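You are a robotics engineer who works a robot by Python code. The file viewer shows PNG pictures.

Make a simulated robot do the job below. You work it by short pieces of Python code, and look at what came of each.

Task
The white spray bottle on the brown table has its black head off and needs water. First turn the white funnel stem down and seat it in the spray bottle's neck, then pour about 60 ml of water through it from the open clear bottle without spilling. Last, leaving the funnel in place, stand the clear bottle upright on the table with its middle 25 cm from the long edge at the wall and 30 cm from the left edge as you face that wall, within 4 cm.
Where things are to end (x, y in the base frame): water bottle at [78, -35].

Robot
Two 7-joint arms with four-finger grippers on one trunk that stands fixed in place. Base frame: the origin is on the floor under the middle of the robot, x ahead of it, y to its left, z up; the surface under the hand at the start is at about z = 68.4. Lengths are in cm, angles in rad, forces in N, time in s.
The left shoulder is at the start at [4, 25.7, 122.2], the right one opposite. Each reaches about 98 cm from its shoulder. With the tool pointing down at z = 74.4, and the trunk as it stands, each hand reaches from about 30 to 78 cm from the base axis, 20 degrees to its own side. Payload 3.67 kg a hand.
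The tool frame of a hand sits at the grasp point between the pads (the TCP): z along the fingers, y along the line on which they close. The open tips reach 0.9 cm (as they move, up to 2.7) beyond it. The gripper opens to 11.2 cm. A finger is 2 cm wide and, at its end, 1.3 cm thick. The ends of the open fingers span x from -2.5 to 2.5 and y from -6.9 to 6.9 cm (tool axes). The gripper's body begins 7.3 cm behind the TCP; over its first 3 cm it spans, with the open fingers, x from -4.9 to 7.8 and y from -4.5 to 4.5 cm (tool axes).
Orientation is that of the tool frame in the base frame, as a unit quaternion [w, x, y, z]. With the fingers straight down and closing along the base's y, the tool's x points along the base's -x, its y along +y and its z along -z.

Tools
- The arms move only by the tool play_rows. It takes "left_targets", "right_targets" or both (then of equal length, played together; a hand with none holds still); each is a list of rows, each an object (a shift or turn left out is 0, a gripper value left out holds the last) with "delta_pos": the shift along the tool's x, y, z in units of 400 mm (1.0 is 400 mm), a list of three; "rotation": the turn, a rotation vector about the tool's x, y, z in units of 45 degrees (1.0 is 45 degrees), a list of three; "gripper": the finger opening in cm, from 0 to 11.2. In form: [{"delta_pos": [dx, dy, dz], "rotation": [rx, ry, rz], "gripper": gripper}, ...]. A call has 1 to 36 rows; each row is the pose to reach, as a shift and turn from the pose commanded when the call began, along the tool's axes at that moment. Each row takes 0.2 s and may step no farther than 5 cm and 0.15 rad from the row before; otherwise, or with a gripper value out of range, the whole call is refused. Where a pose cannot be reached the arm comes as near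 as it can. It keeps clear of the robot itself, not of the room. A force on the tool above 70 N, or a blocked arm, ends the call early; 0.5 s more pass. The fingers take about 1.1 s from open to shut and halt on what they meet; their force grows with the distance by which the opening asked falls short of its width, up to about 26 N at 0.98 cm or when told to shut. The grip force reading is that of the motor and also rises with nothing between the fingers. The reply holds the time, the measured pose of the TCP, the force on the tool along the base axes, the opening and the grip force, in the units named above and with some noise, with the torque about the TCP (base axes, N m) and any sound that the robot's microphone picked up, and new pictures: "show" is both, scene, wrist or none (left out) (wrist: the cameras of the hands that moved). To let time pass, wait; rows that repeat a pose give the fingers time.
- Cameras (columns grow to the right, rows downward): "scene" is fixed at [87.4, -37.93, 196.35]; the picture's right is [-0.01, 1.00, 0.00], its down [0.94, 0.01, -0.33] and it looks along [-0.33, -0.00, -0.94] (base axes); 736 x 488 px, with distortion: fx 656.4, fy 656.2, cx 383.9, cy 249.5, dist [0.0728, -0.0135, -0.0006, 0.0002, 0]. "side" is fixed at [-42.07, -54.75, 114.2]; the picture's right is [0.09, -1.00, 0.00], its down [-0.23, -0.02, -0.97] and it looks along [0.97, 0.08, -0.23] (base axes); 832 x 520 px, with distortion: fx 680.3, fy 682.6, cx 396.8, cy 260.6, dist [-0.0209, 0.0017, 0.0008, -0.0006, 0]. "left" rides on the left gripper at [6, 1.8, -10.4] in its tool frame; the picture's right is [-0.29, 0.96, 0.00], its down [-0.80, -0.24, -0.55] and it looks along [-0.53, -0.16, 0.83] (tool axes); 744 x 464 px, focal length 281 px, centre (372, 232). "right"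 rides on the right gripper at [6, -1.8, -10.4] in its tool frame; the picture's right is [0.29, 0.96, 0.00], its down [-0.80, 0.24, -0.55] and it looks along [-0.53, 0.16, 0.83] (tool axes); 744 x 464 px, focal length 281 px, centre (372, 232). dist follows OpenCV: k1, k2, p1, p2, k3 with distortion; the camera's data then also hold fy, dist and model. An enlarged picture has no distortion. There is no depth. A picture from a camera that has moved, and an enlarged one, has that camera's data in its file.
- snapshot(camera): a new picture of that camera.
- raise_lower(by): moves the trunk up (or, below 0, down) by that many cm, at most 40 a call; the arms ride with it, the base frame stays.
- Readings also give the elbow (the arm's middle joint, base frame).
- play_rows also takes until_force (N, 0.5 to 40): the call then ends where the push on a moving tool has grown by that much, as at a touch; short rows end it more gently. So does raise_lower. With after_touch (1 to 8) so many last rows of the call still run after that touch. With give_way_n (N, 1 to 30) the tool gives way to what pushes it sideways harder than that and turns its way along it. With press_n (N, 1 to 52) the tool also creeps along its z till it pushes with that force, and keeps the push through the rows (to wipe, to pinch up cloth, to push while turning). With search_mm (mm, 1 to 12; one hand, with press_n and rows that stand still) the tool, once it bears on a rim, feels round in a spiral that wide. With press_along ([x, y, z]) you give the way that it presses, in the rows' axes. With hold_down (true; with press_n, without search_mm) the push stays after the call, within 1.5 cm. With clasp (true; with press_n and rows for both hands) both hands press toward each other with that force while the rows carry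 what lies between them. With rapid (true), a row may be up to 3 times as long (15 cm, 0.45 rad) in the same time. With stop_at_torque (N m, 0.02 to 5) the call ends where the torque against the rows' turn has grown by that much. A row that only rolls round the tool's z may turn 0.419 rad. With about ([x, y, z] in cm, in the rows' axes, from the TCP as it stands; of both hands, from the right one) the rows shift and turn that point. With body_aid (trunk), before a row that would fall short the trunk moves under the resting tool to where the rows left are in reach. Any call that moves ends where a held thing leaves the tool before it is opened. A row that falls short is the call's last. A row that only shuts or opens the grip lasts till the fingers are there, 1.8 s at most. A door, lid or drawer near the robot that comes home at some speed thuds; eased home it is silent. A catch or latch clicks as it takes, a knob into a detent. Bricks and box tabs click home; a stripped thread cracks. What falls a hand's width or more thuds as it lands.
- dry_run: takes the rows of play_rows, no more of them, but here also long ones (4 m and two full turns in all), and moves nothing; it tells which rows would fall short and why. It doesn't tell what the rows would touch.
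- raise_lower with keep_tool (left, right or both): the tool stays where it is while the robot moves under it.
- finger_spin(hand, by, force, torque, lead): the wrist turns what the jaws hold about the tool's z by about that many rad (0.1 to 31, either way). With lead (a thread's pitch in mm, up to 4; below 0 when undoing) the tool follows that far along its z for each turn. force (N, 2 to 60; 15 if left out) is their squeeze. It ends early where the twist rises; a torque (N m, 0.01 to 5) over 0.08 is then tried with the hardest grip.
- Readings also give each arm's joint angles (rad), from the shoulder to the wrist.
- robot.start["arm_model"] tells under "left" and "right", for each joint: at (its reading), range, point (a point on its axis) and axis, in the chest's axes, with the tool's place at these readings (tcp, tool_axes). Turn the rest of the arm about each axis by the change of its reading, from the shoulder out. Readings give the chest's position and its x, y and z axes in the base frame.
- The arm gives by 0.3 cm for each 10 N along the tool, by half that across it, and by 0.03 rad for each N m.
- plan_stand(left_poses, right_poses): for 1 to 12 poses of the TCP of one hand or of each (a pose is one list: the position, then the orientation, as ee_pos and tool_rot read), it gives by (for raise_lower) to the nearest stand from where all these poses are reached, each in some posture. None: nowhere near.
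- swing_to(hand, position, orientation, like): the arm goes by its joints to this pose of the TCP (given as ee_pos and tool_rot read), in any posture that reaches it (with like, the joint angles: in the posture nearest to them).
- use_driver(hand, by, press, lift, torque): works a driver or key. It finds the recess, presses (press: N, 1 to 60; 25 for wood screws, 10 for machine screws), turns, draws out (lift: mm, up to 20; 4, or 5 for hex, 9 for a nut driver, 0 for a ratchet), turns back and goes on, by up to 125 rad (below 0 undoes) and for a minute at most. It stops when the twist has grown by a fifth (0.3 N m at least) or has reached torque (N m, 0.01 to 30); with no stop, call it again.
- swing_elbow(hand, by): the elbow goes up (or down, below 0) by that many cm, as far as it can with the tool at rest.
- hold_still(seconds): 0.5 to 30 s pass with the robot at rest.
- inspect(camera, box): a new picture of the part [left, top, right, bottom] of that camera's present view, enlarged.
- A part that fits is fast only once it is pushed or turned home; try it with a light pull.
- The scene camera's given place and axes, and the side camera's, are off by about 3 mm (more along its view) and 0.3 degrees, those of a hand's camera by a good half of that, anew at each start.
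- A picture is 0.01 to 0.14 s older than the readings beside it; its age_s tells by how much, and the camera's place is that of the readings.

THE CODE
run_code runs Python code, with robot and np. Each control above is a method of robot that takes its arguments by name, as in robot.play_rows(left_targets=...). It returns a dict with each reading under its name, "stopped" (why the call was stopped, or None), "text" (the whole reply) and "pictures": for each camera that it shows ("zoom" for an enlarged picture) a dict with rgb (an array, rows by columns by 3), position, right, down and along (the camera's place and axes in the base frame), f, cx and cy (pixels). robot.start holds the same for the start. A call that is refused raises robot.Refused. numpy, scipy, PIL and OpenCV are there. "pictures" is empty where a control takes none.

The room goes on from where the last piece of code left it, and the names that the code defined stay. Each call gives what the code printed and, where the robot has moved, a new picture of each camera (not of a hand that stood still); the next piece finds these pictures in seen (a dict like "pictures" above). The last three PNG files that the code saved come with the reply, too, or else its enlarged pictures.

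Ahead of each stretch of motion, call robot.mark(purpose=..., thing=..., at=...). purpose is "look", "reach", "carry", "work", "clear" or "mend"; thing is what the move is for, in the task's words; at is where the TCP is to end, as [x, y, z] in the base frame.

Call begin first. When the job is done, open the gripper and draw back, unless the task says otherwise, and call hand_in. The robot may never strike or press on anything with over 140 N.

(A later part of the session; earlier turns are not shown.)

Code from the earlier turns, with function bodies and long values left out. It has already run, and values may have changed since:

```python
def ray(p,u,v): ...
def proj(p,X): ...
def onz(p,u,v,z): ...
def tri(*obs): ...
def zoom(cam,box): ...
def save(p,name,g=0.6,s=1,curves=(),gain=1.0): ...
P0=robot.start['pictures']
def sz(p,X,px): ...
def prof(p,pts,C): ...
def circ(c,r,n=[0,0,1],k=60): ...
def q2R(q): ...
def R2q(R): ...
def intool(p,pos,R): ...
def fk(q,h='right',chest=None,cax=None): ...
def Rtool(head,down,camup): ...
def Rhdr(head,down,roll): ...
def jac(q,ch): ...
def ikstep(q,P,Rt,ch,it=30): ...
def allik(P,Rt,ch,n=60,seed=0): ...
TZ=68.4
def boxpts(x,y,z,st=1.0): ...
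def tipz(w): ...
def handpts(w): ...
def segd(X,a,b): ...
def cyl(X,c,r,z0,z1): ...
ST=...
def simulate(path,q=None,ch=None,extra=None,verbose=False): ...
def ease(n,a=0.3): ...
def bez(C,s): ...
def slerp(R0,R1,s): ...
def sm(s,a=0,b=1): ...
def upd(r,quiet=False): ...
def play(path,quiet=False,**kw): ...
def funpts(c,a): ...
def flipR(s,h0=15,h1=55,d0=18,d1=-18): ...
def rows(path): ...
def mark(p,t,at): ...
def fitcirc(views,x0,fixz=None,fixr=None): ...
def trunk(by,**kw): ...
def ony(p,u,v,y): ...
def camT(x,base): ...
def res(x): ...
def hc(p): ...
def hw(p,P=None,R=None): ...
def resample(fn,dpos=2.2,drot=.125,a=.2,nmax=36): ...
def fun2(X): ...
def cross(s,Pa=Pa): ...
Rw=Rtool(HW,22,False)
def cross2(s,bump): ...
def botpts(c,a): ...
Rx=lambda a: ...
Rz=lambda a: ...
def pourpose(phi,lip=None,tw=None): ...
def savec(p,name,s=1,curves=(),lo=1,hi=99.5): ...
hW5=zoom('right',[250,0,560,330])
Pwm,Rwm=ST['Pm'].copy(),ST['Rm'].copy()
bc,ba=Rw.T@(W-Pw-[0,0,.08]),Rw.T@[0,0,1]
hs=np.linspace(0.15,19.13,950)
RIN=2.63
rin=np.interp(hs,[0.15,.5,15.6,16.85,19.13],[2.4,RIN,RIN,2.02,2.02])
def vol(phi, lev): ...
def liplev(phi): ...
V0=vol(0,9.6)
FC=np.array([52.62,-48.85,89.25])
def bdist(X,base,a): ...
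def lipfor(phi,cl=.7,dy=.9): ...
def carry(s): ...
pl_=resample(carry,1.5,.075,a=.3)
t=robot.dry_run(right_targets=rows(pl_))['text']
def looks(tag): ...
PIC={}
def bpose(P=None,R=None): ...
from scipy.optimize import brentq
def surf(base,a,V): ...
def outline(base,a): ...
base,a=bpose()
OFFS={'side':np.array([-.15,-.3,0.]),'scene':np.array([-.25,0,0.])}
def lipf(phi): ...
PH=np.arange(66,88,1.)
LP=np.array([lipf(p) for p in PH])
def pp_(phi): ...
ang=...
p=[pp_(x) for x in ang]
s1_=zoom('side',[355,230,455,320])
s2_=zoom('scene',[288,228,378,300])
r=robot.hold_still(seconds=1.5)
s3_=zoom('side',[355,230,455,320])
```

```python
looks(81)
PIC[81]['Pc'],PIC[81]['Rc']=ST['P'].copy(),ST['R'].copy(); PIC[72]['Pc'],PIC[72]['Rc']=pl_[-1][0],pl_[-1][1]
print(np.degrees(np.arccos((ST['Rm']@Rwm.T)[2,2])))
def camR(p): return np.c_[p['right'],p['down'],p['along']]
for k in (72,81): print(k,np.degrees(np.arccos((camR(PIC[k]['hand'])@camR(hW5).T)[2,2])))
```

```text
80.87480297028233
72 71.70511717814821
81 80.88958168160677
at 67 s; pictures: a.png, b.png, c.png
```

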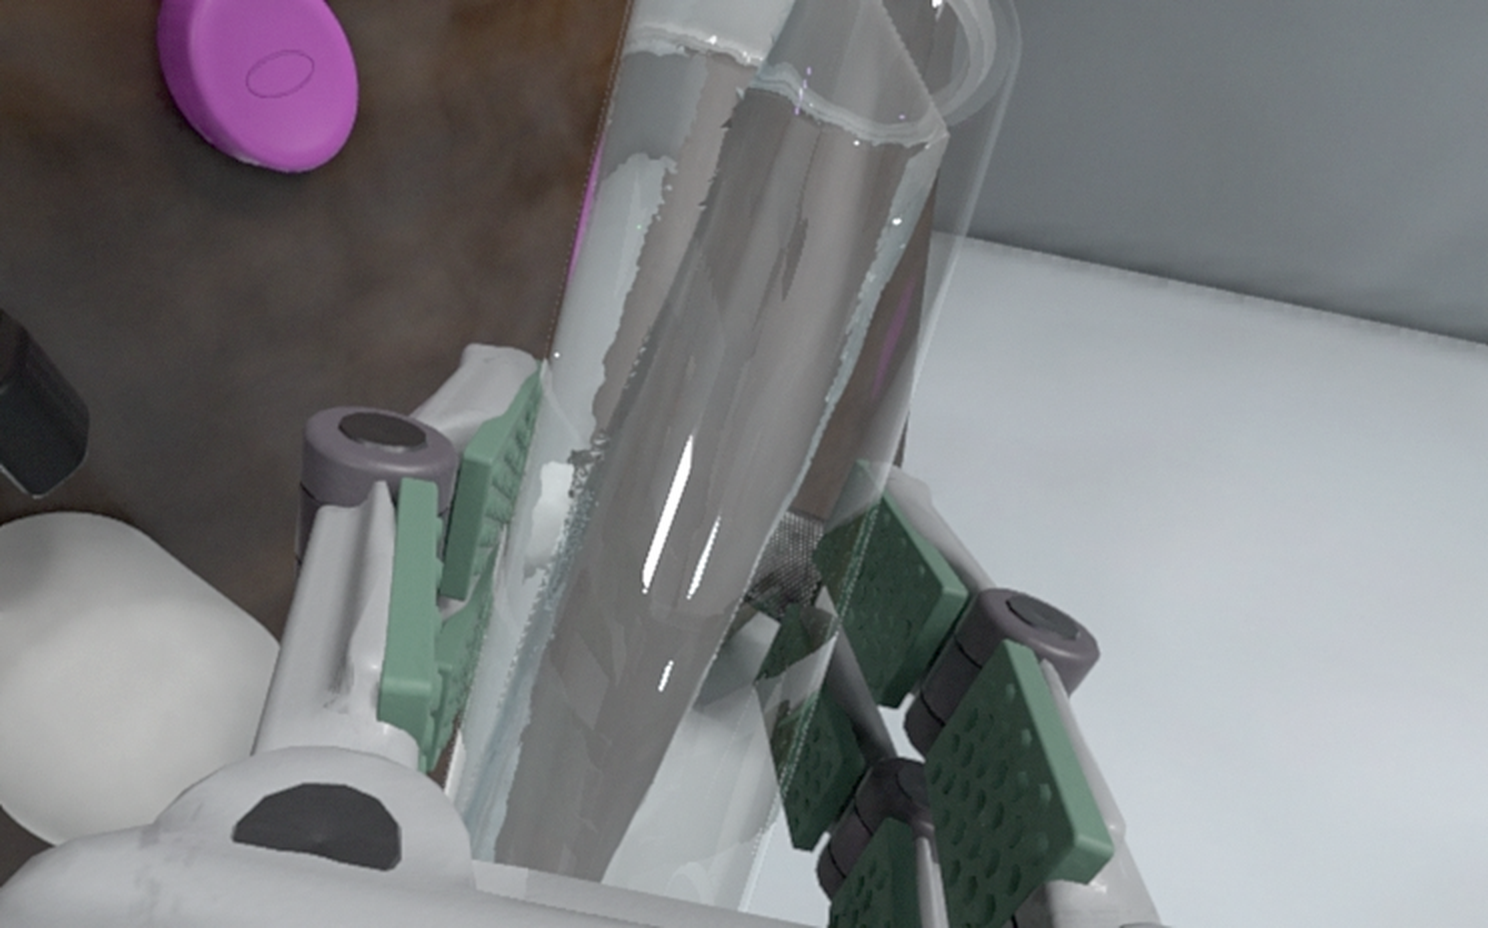

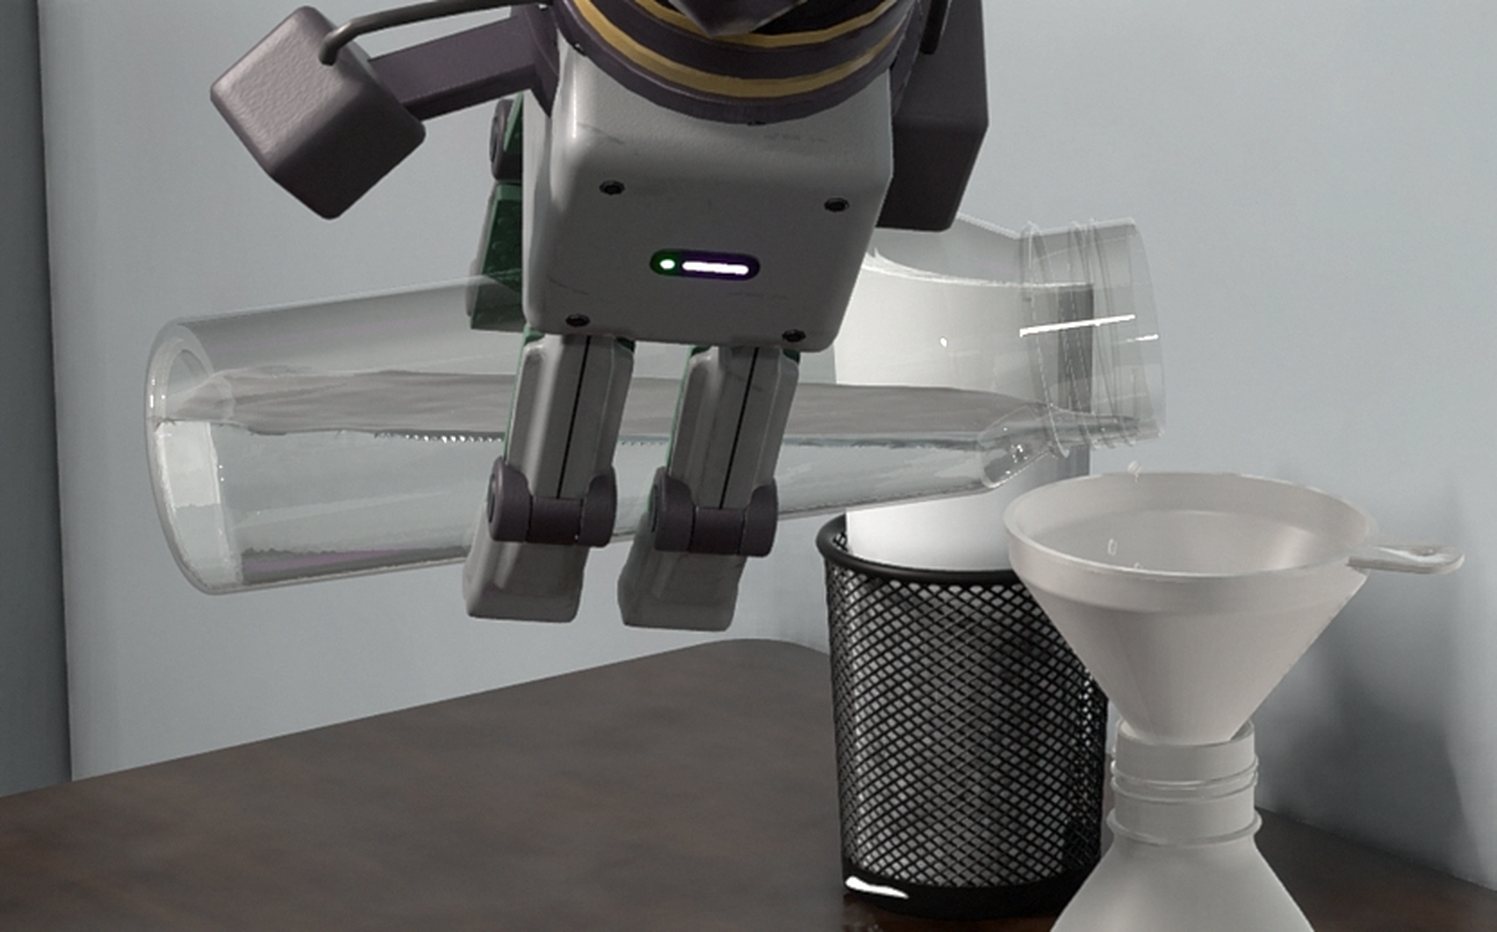

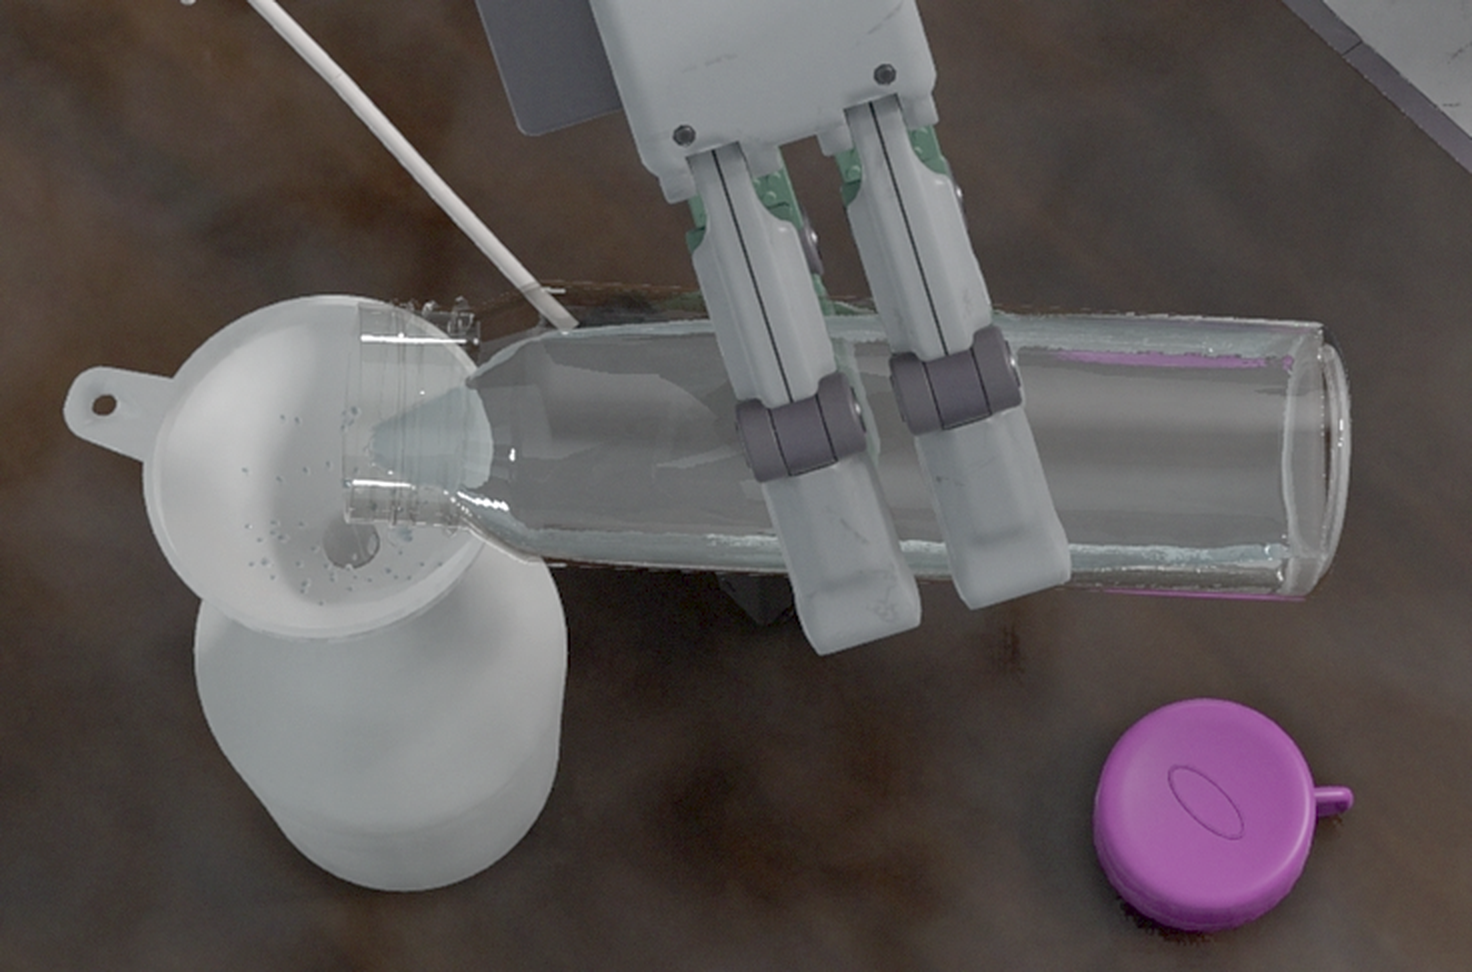

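```python
def poured(angs,v=33.7,k=27,pre=4.7):
    seq=[81.]*int(pre/.05)+list(np.interp(np.arange(0,len(angs)*4+1)/4,np.arange(len(angs)+1),[81.]+angs))
    for ph in seq:
        h=max(0,(52.9+16.1*(ph-.1-81)-v)/88.); v+=k*h*h*.05
    return v
back=[82.9,81.4,79.6,77.8,76.1,74.6,73.4,72.6,72.15,72.0]
best=min(range(2,20),key=lambda n:abs(poured([81.3,81.8,82.3,82.75,83.1,83.35]+list(np.linspace(83.45,83.7,n))+back)-60))
ang=[81.3,81.8,82.3,82.75,83.1,83.35]+list(np.linspace(83.45,83.7,best))+back
print(best,poured(ang))
r=play([pp_(x) for x in ang])
looks('72b')
```

```text
14 59.77976371795876
{'stopped': None, 't': 76.0, 'right_ee_pos': [52.39, -37.44, 90.85], 'right_tool_rot': [0.236, 0.557, 0.745, 0.282], 'right_wrist_force': [-0.3, -0.2, -2.0], 'right_torque': [-0.06, -0.02, -0.05], 'right_gripper_width': 5.35, 'right_gripper_force': 17.1, 'right_joint angles': [0.52, 1.62, -0.955, 2.222, 0.764, -0.567, 2.33], 'right_elbow': [5.6, -60.76, 122.55], "right joints allow a turn about the tool's z of": [0.698, -5.236], 'trunk travel left (down, up)': [-34.3, 17.1], 'chest position': [0.4, -0.14, 122.13]}
meas-cmd [-0.07  -0.097  0.195] [ 0.001  0.002 -0.001]
at 76 s; pictures: scene, right, side, a.png, b.png, c.png
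```

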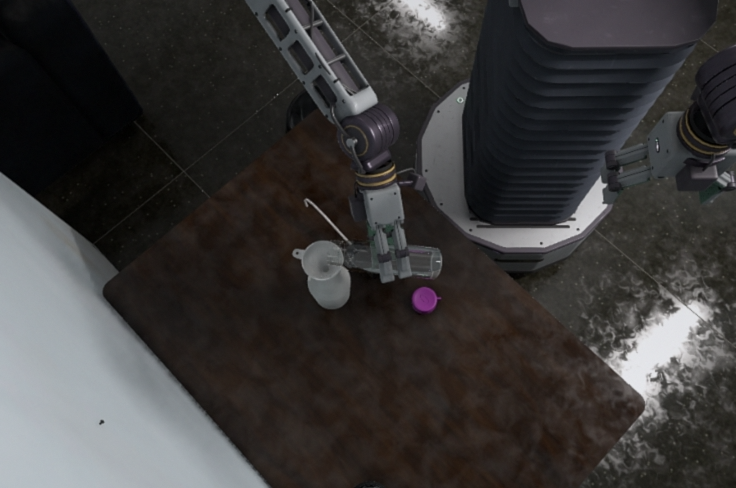

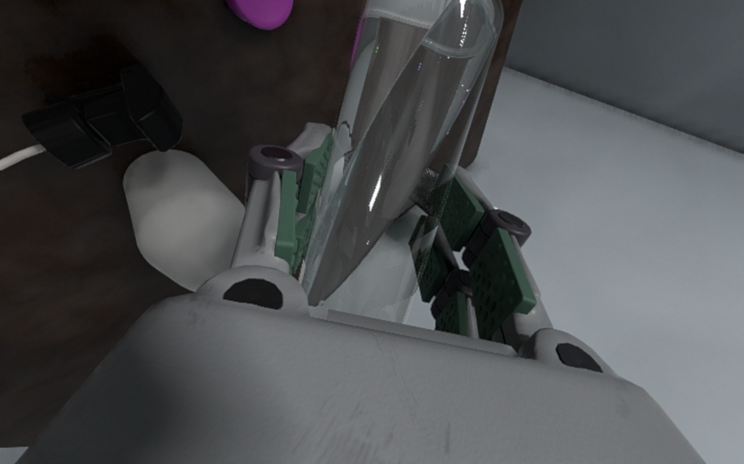

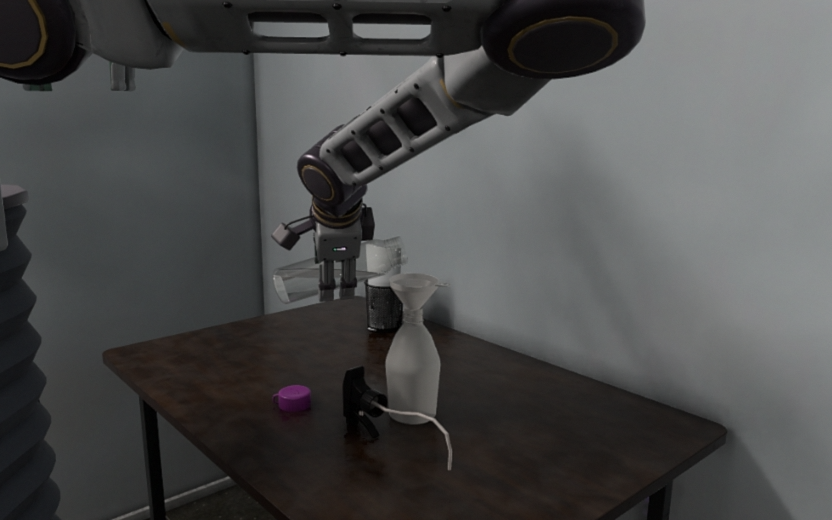

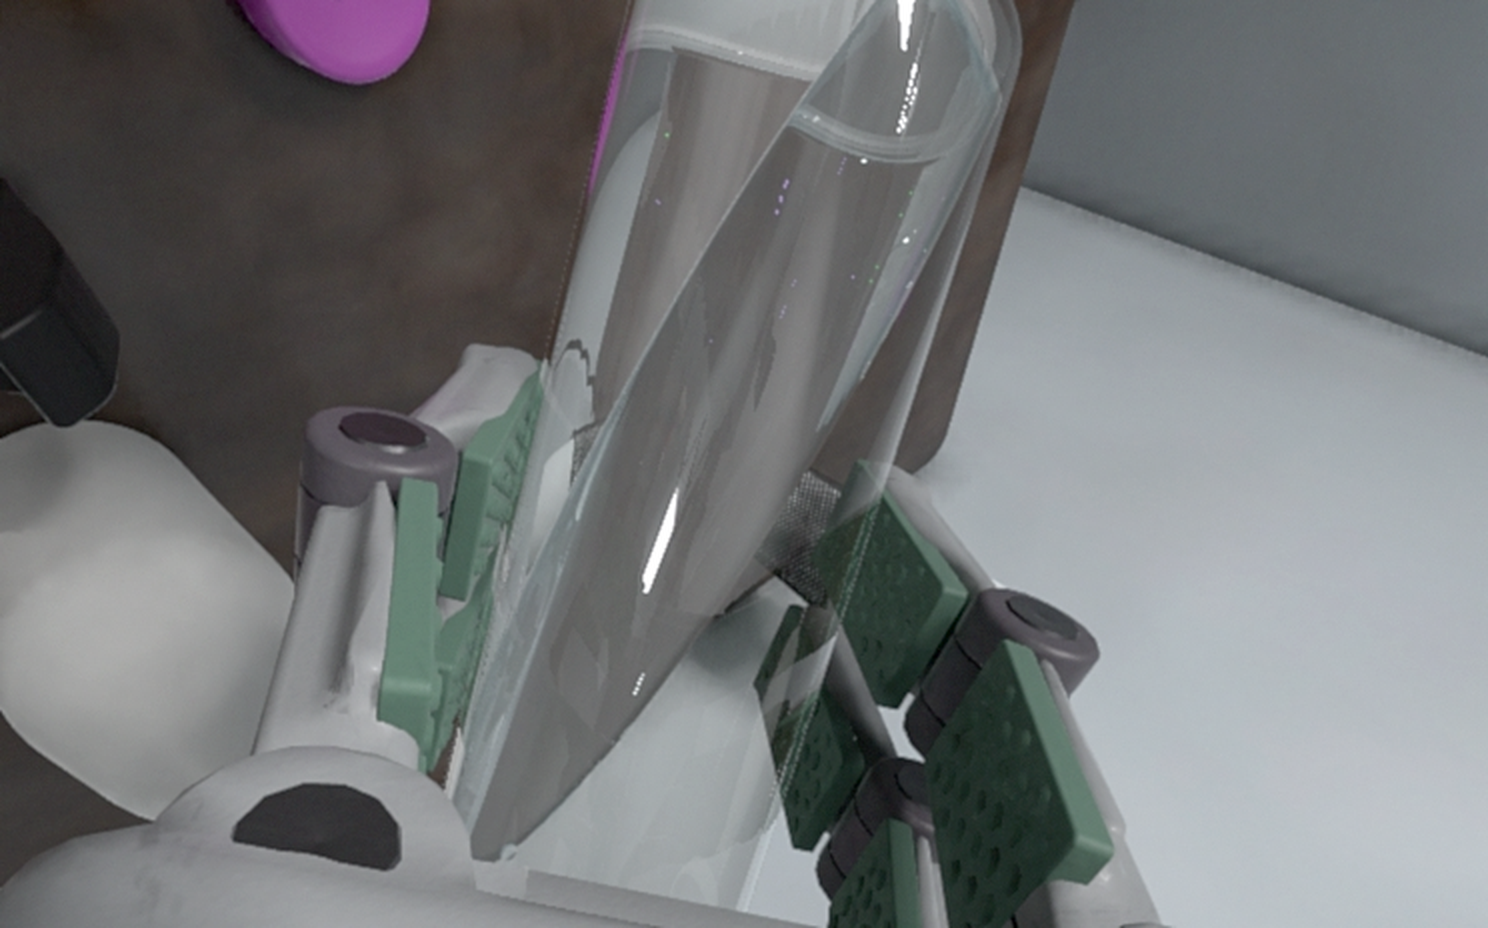

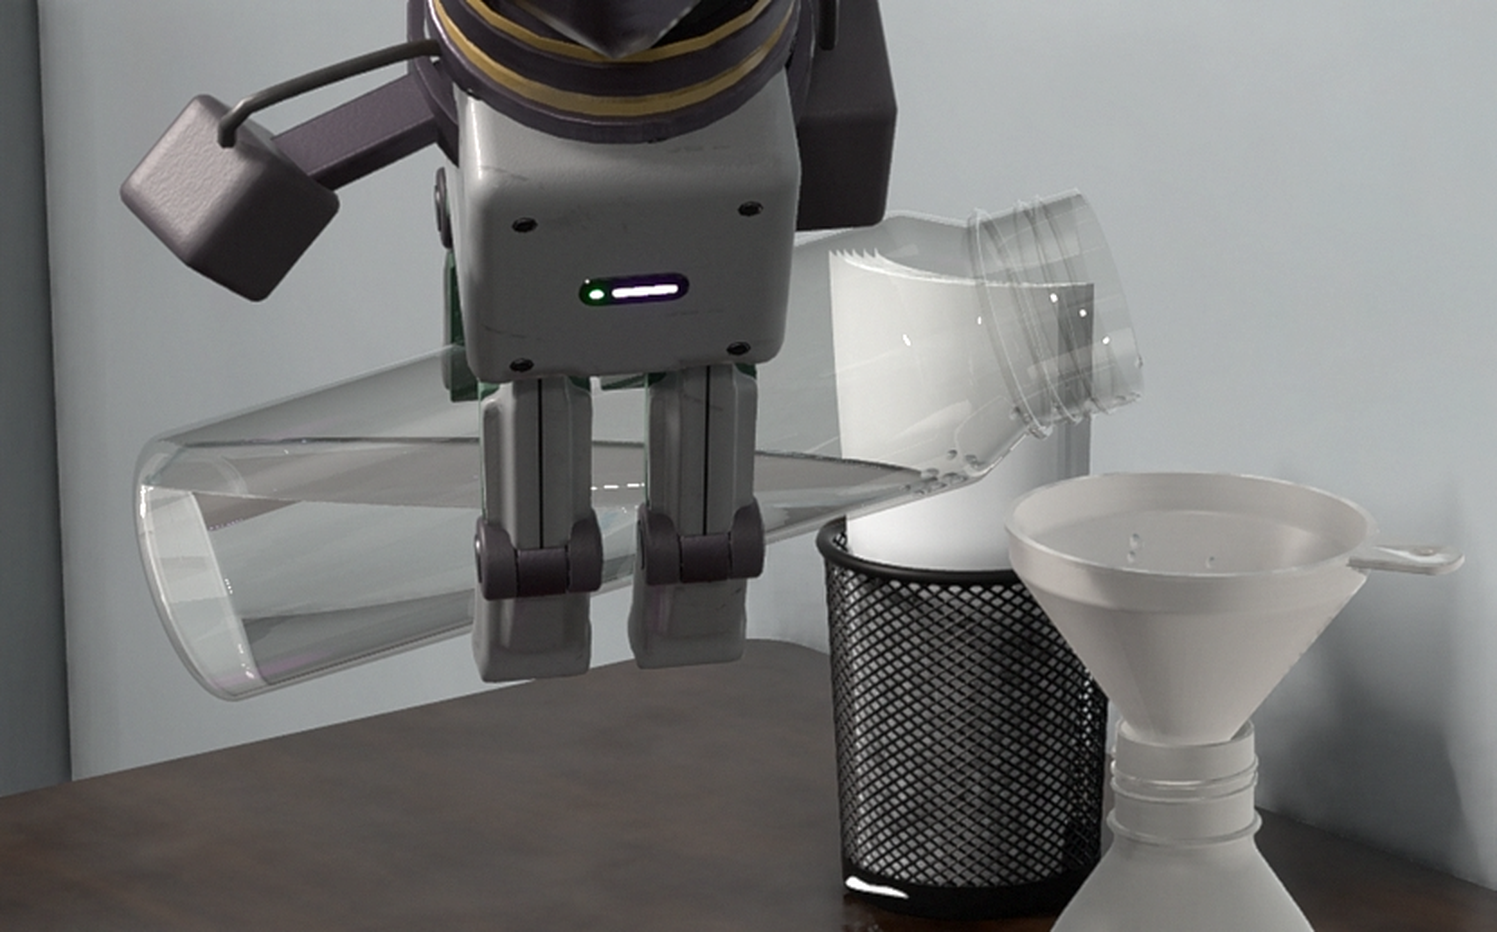

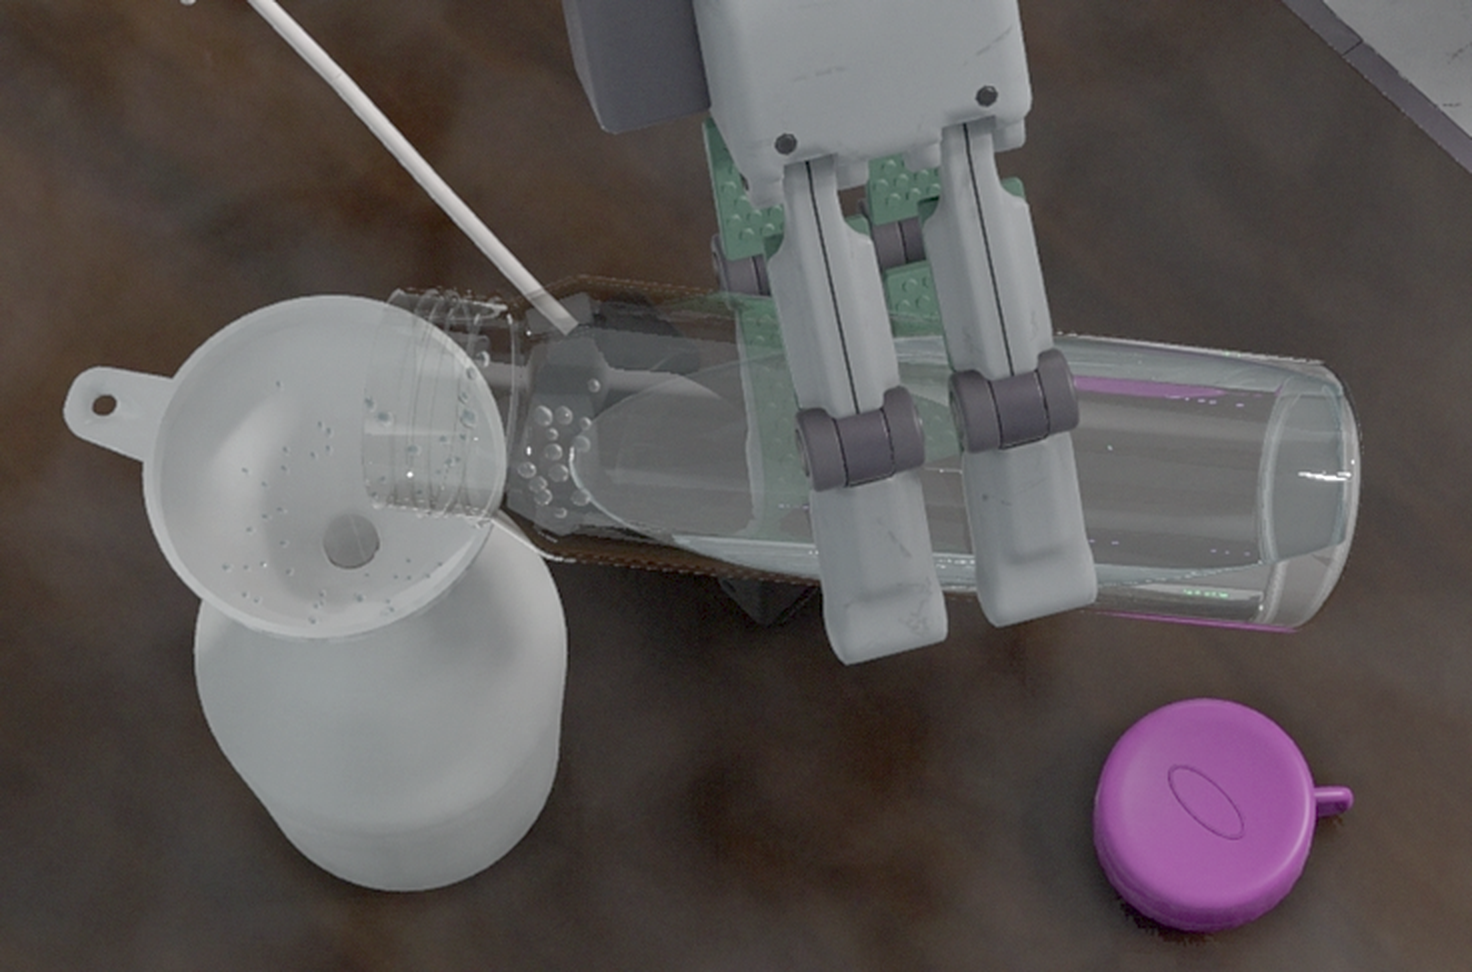

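```python
base,a=bpose()
o_=np.array([-.15,-.2,.05]); save(PIC['72b']['side'],'b.png',gain=1.4,s=1.8,g=.9,curves=[c+o_ for c in outline(base,a)+[surf(base,a,V0-60)[0]]])
h=hw(PIC['72b']['hand'],ST['P'],ST['R'])
def wall(h,uv,near):
    o,d=ray(h,uv[0]/2,uv[1]/2);oo=o-base;op=oo-a*(oo@a);dp=d-a*(d@a);A=dp@dp;B=op@dp;C=op@op-RIN**2
    t=(-B+(-1 if near else 1)*np.sqrt(B*B-A*C))/A;return (o+t*d-base)[2]
for nm,nr,fr in [('after',[(770,148),(700,260),(640,365)],[(870,368),(800,485),(720,615)]),('before',[(770,295),(700,392),(640,478)],[(800,555),(720,672),(650,765)])]:
    l=[wall(h,u,True) for u in nr]+[wall(h,u,False) for u in fr]; print(nm,np.array(l),vol(71.8,np.mean(l)))
T=np.array([78.2,-35,TZ]); Rt_=Rz(8)@Rw; Pt=T-Rt_@bc; Ps=ST['P'].copy()
def back_(s):
    return bez([Ps,Ps+[3,1.5,.3],[74,-34.8,88],Pt+[0,0,7],Pt+[0,0,.8]],s),Rx(72*(1-sm(s,-.12,.8))/(1-sm(0,-.12,.8)))@Rz(8*sm(s,.2,.9))@Rw,4.7
pb=resample(back_,1.8,.09,a=.3); print(len(pb),Pt)
simulate(pb,extra=botpts(bc,ba)); print(robot.dry_run(right_targets=rows(pb))['text'])
# check the target against the table's edges
wa,wb=onz(P0['scene'],115,308,TZ),onz(P0['scene'],270,487,TZ); la,lb=onz(P0['side'],115,348,TZ),onz(P0['side'],340,298,TZ)
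dl=lambda p,a_,b_:abs(np.cross((b_-a_)/np.linalg.norm(b_-a_),p-a_)[2])
print('target from wall edge, left edge',dl(np.array([78,-35,TZ]),wa,wb),dl(np.array([78,-35,TZ]),la,lb))
```

```text
after [2.178 2.196 2.222 2.205 2.172 2.228] 149.5577905730248
before [2.991 2.996 2.971 2.957 2.851 2.771] 198.89645359008804
34 [ 78.015 -34.831  77.112]
{'table': (0.8, 33), 'wall': (20.22, 32), 'spray': (5.57, 0), 'holder': (7.05, 33), 'head': (9.59, 0), 'funnel': (0.83, 0), 'cap': (7.68, 33)} q [ 0.871  0.516 -1.31   1.075 -0.235 -1.105  1.809] elbow [ 29.028 -40.215 102.165]
every row is in reach
target from wall edge, left edge 24.42430723976576 30.132730773764468
at 76 s; pictures: scene, side, b.png
```

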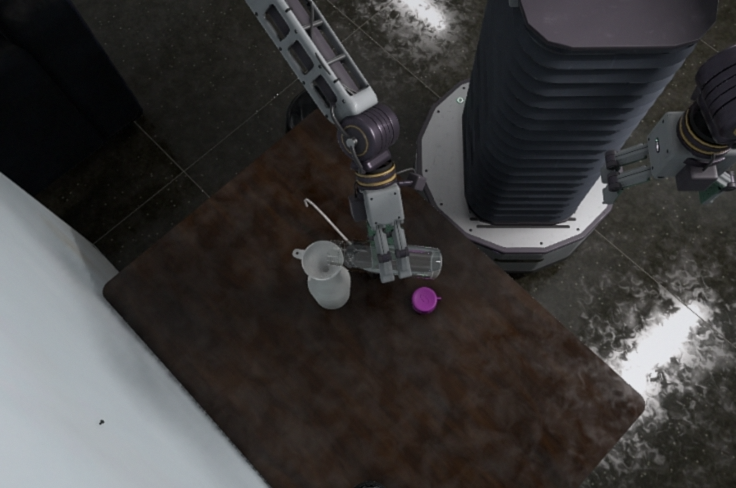

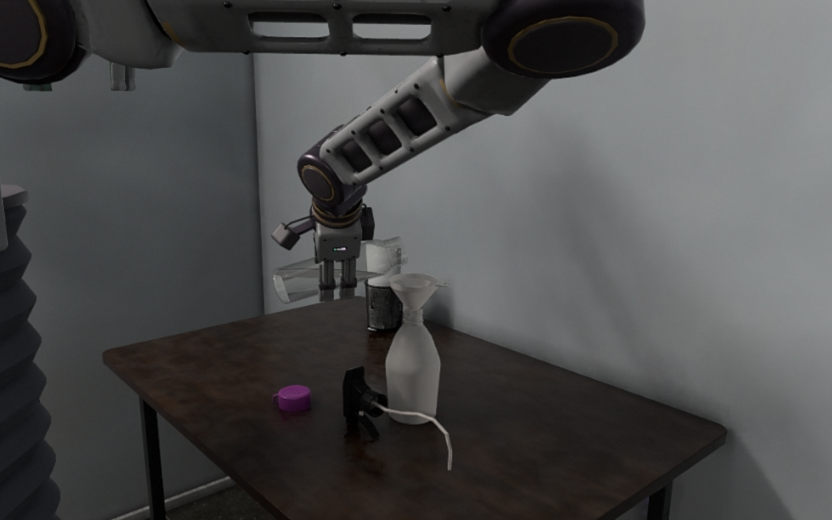

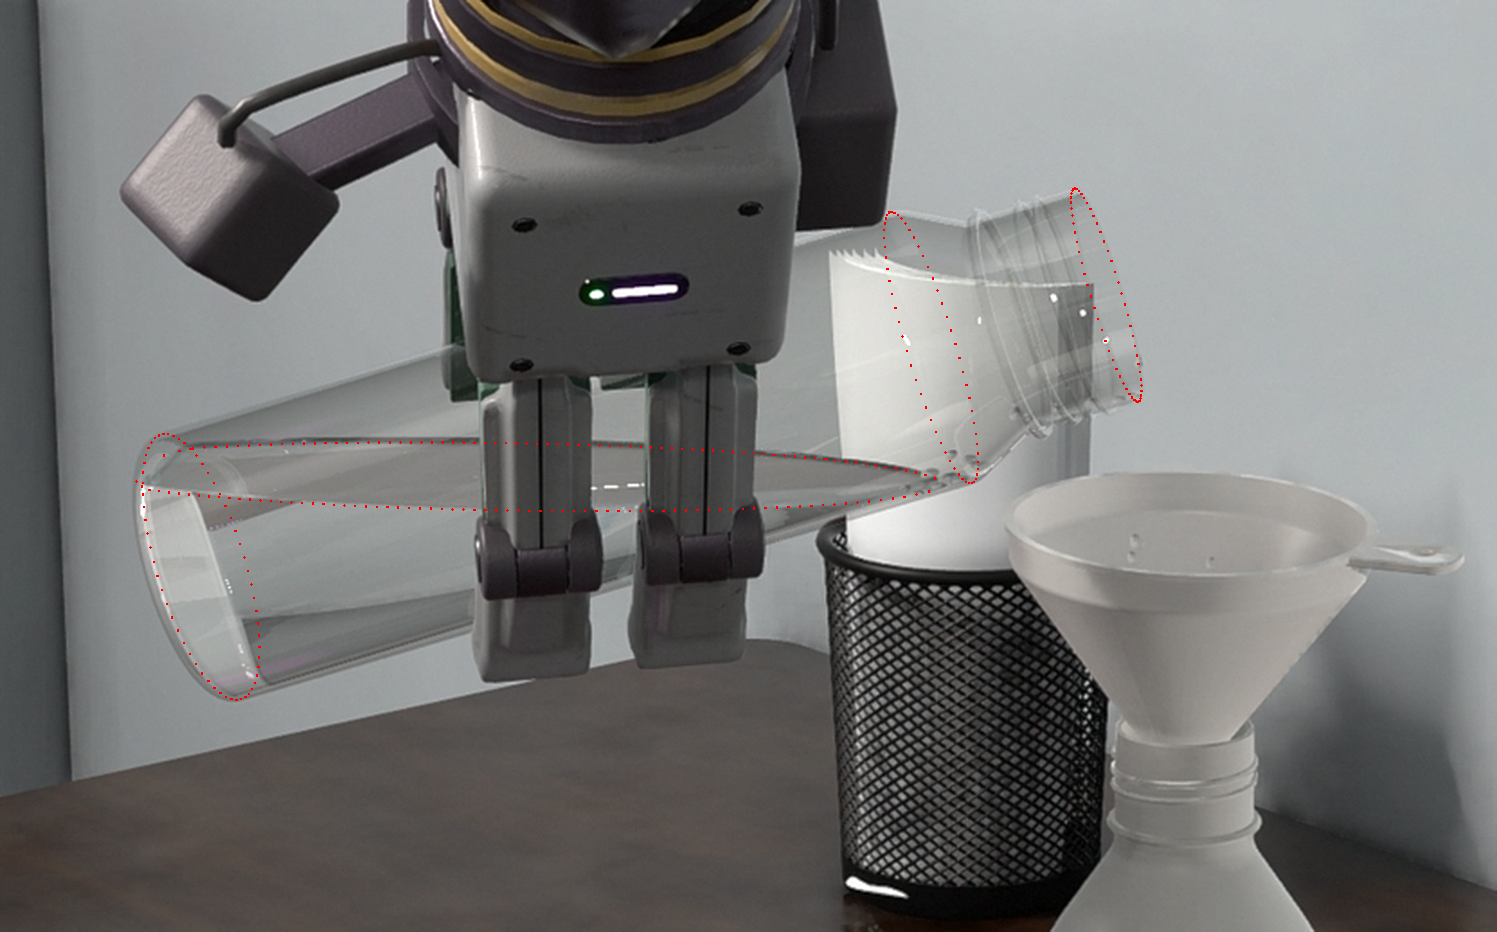

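```python
sA=zoom('side',[262,240,400,312]); save(sA,'a.png',gain=1.5,s=1.8,g=1)
sB=zoom('scene',[335,225,450,300]); save(sB,'b.png',gain=1.5,s=2,curves=[c+[-.25,0,.05] for c in outline(base,a)+[surf(base,a,V0-57)[0]]])
lB=zoom('left',[30,95,260,250]); save(lB,'c.png',gain=1.5,s=2)
```

```text
at 76 s; pictures: a.png, b.png, c.png
```

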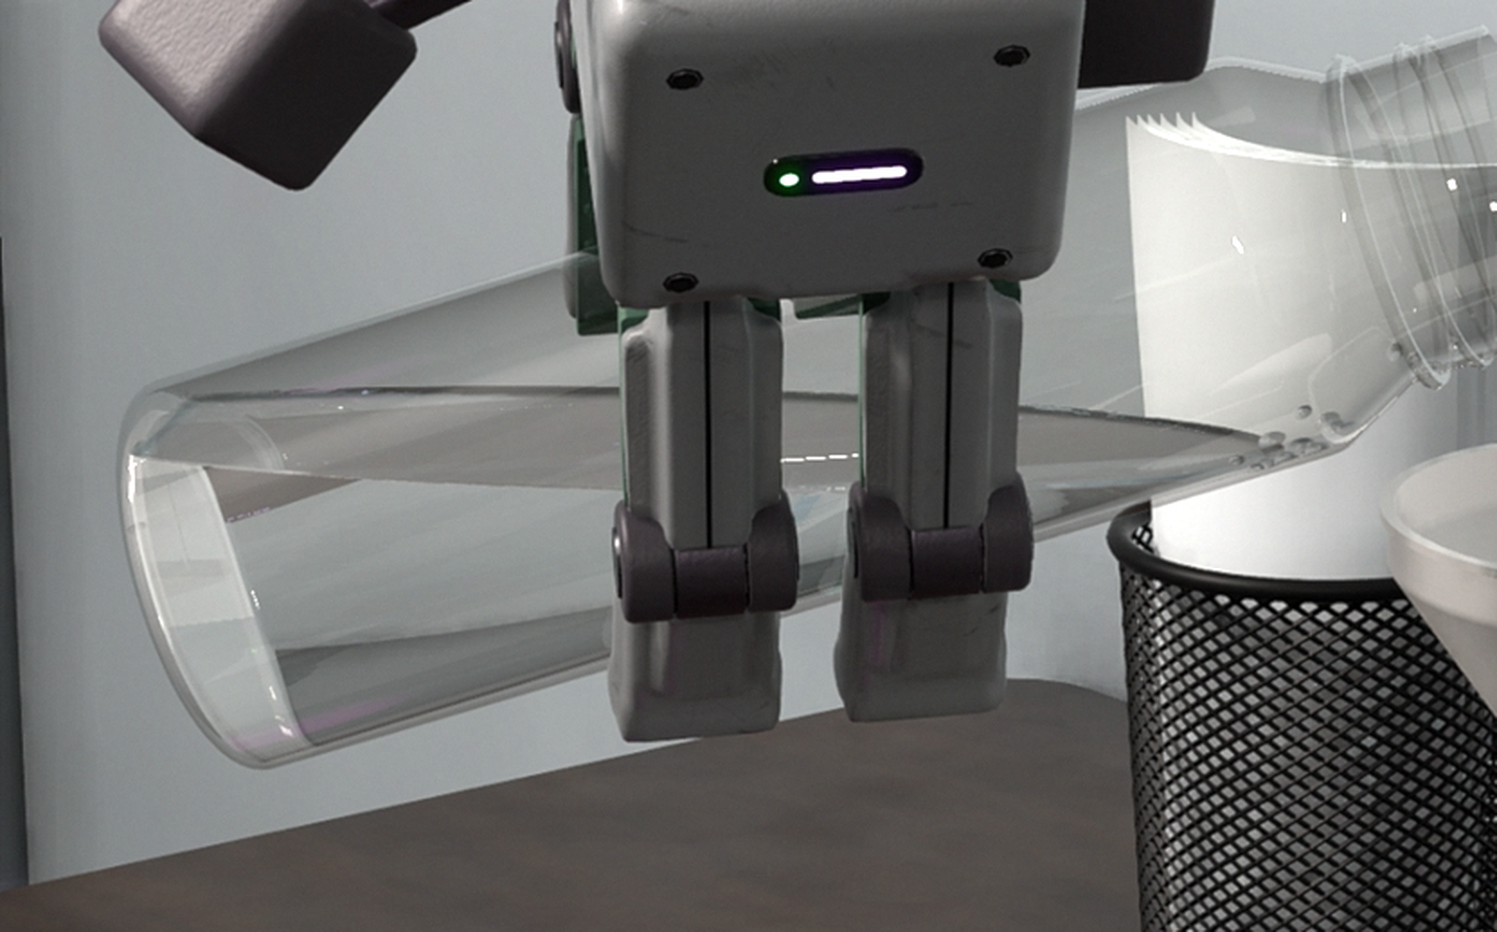

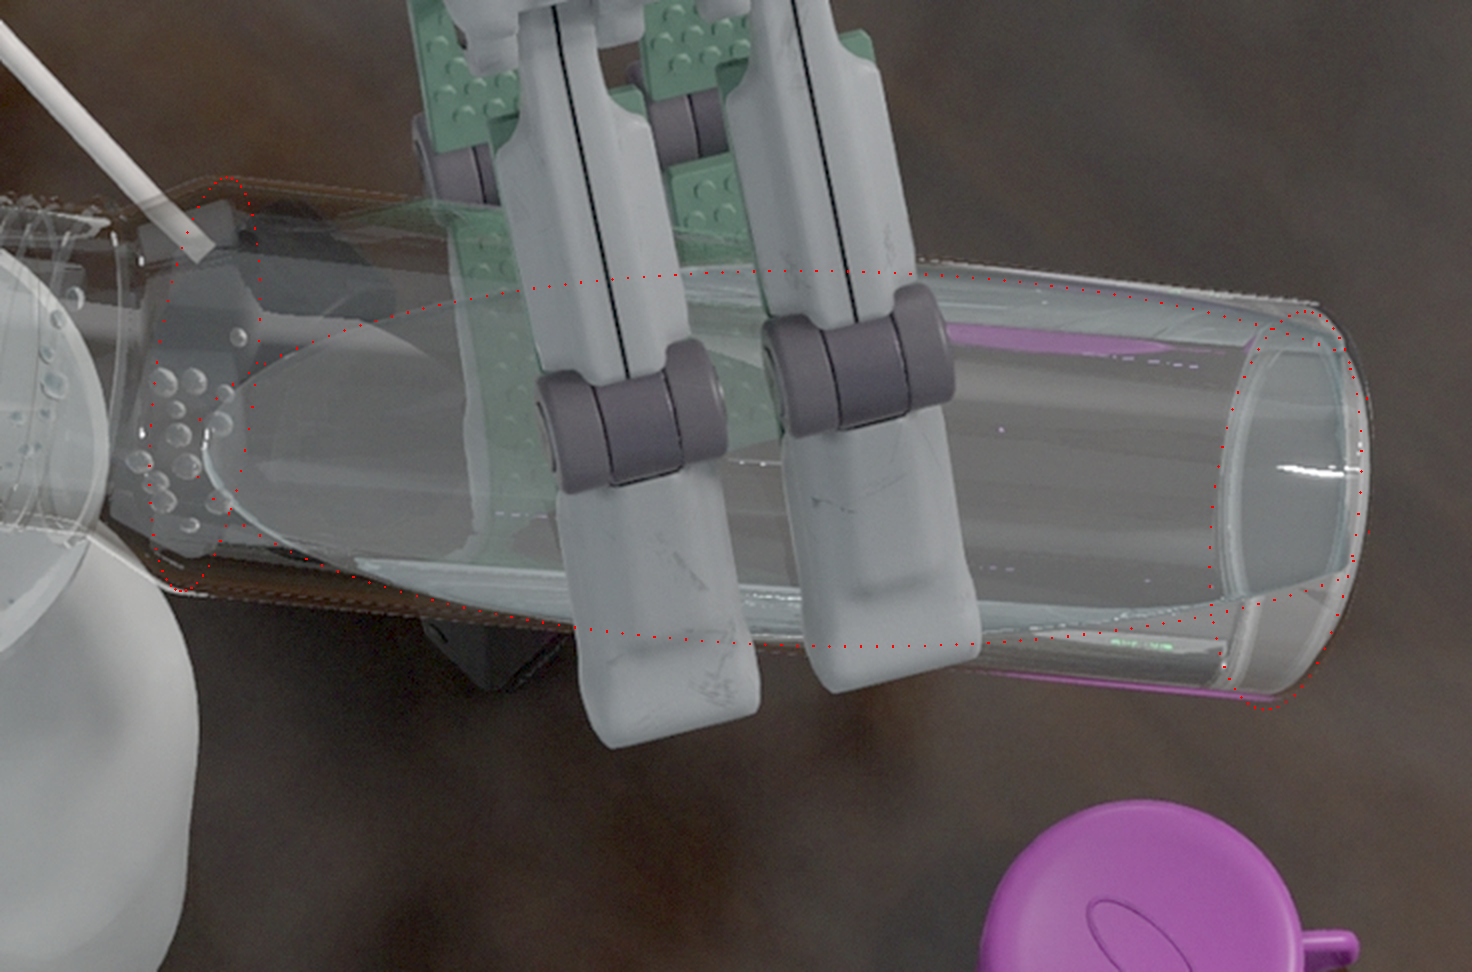

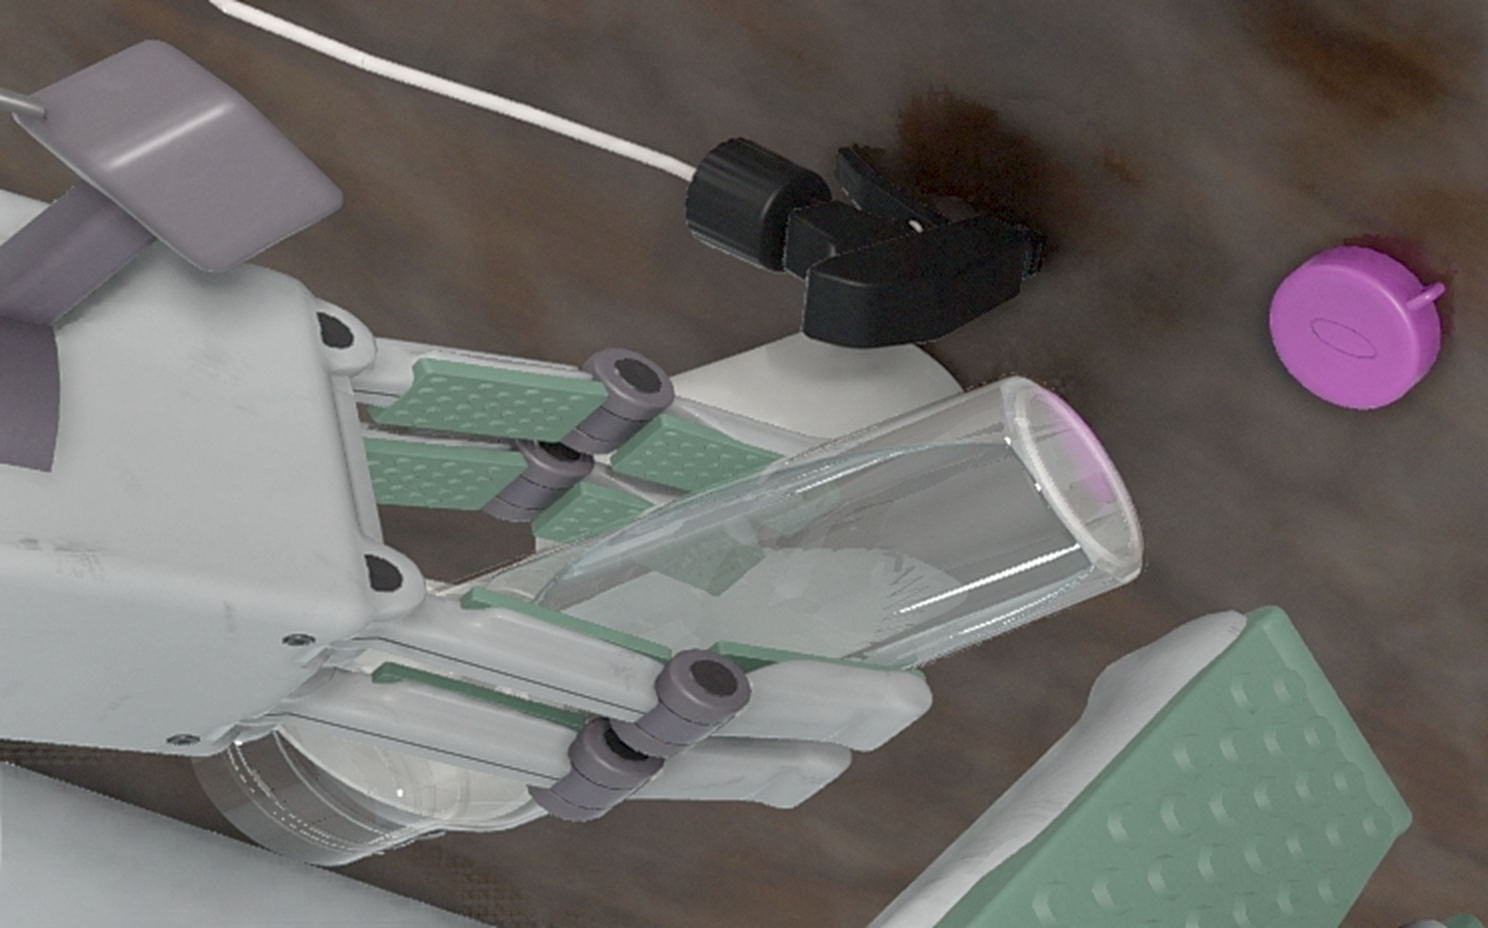

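```python
T=np.array([78.1,-34.85,TZ]); Pt=T-Rt_@bc
pb=resample(back_,1.8,.09,a=.3)
mark('carry','open clear bottle',Pt)
r=play(pb)
hW6=zoom('right',[250,0,560,330]); save(hW6,'a.png',gain=1.2,s=2,g=.9)
if not r['stopped']:
    Ps=ST['P'].copy()
    r=play([(Ps-[0,0,d],Rt_,4.7) for d in (.18,.36,.52,.65,.75,.83,.9,.97,1.04,1.1,1.16,1.22)],until_force=2.5)
hW7=zoom('right',[250,0,560,330]); save(hW7,'b.png',gain=1.2,s=2,g=.9)
sd12=zoom('side',[285,250,455,385]); save(sd12,'c.png',gain=1.5,s=1.6,g=.9)
```

```text
{'stopped': None, 't': 83.2, 'right_ee_pos': [77.96, -34.85, 77.93], 'right_tool_rot': [0.53, 0.259, 0.789, -0.171], 'right_wrist_force': [-0.3, 0.2, -2.0], 'right_torque': [-0.01, 0.0, -0.03], 'right_gripper_width': 5.35, 'right_gripper_force': 17.2, 'right_joint angles': [0.874, 0.539, -1.321, 1.124, -0.222, -1.134, 1.813], 'right_elbow': [28.79, -40.97, 102.56], "right joints allow a turn about the tool's z of": [1.745, -5.411], 'trunk travel left (down, up)': [-34.3, 17.1], 'chest position': [0.67, -0.04, 122.11]}
meas-cmd [ 0.045 -0.169  0.018] [ 0.007  0.002 -0.003]
STOP stopped in row 9 (right hand): the force on the tool changed by as much as was asked; the commanded pose now lies on the row's line, as far along as the tool got
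{'stopped': "stopped in row 9 (right hand): the force on the tool changed by as much as was asked; the commanded pose now lies on the row's line, as far along as the tool got", 't': 85.5, 'right_ee_pos': [77.83, -34.71, 77.19], 'right_tool_rot': [0.529, 0.258, 0.79, -0.174], 'right_wrist_force': [-0.1, -0.8, -2.0], 'right_torque': [0.01, 0.01, 0.01], 'right_gripper_width': 5.35, 'right_gripper_force': 16.5, 'right_joint angles': [0.867, 0.524, -1.323, 1.098, -0.236, -1.127, 1.822], 'right_elbow': [29.23, -40.5, 102.17], "right joints allow a turn about the tool's z of": [1.745, -5.411], 'trunk travel left (down, up)': [-34.3, 17.1], 'chest position': [0.67, -0.03, 122.11], 'stopped in row 9 (right hand)': "the force on the tool changed by as much as was asked; the commanded pose now lies on the row's line, as far along as the tool got"}
meas-cmd [0. 0. 0.] [0. 0. 0.]
at 86 s; pictures: scene, right, side, a.png, b.png, c.png
```

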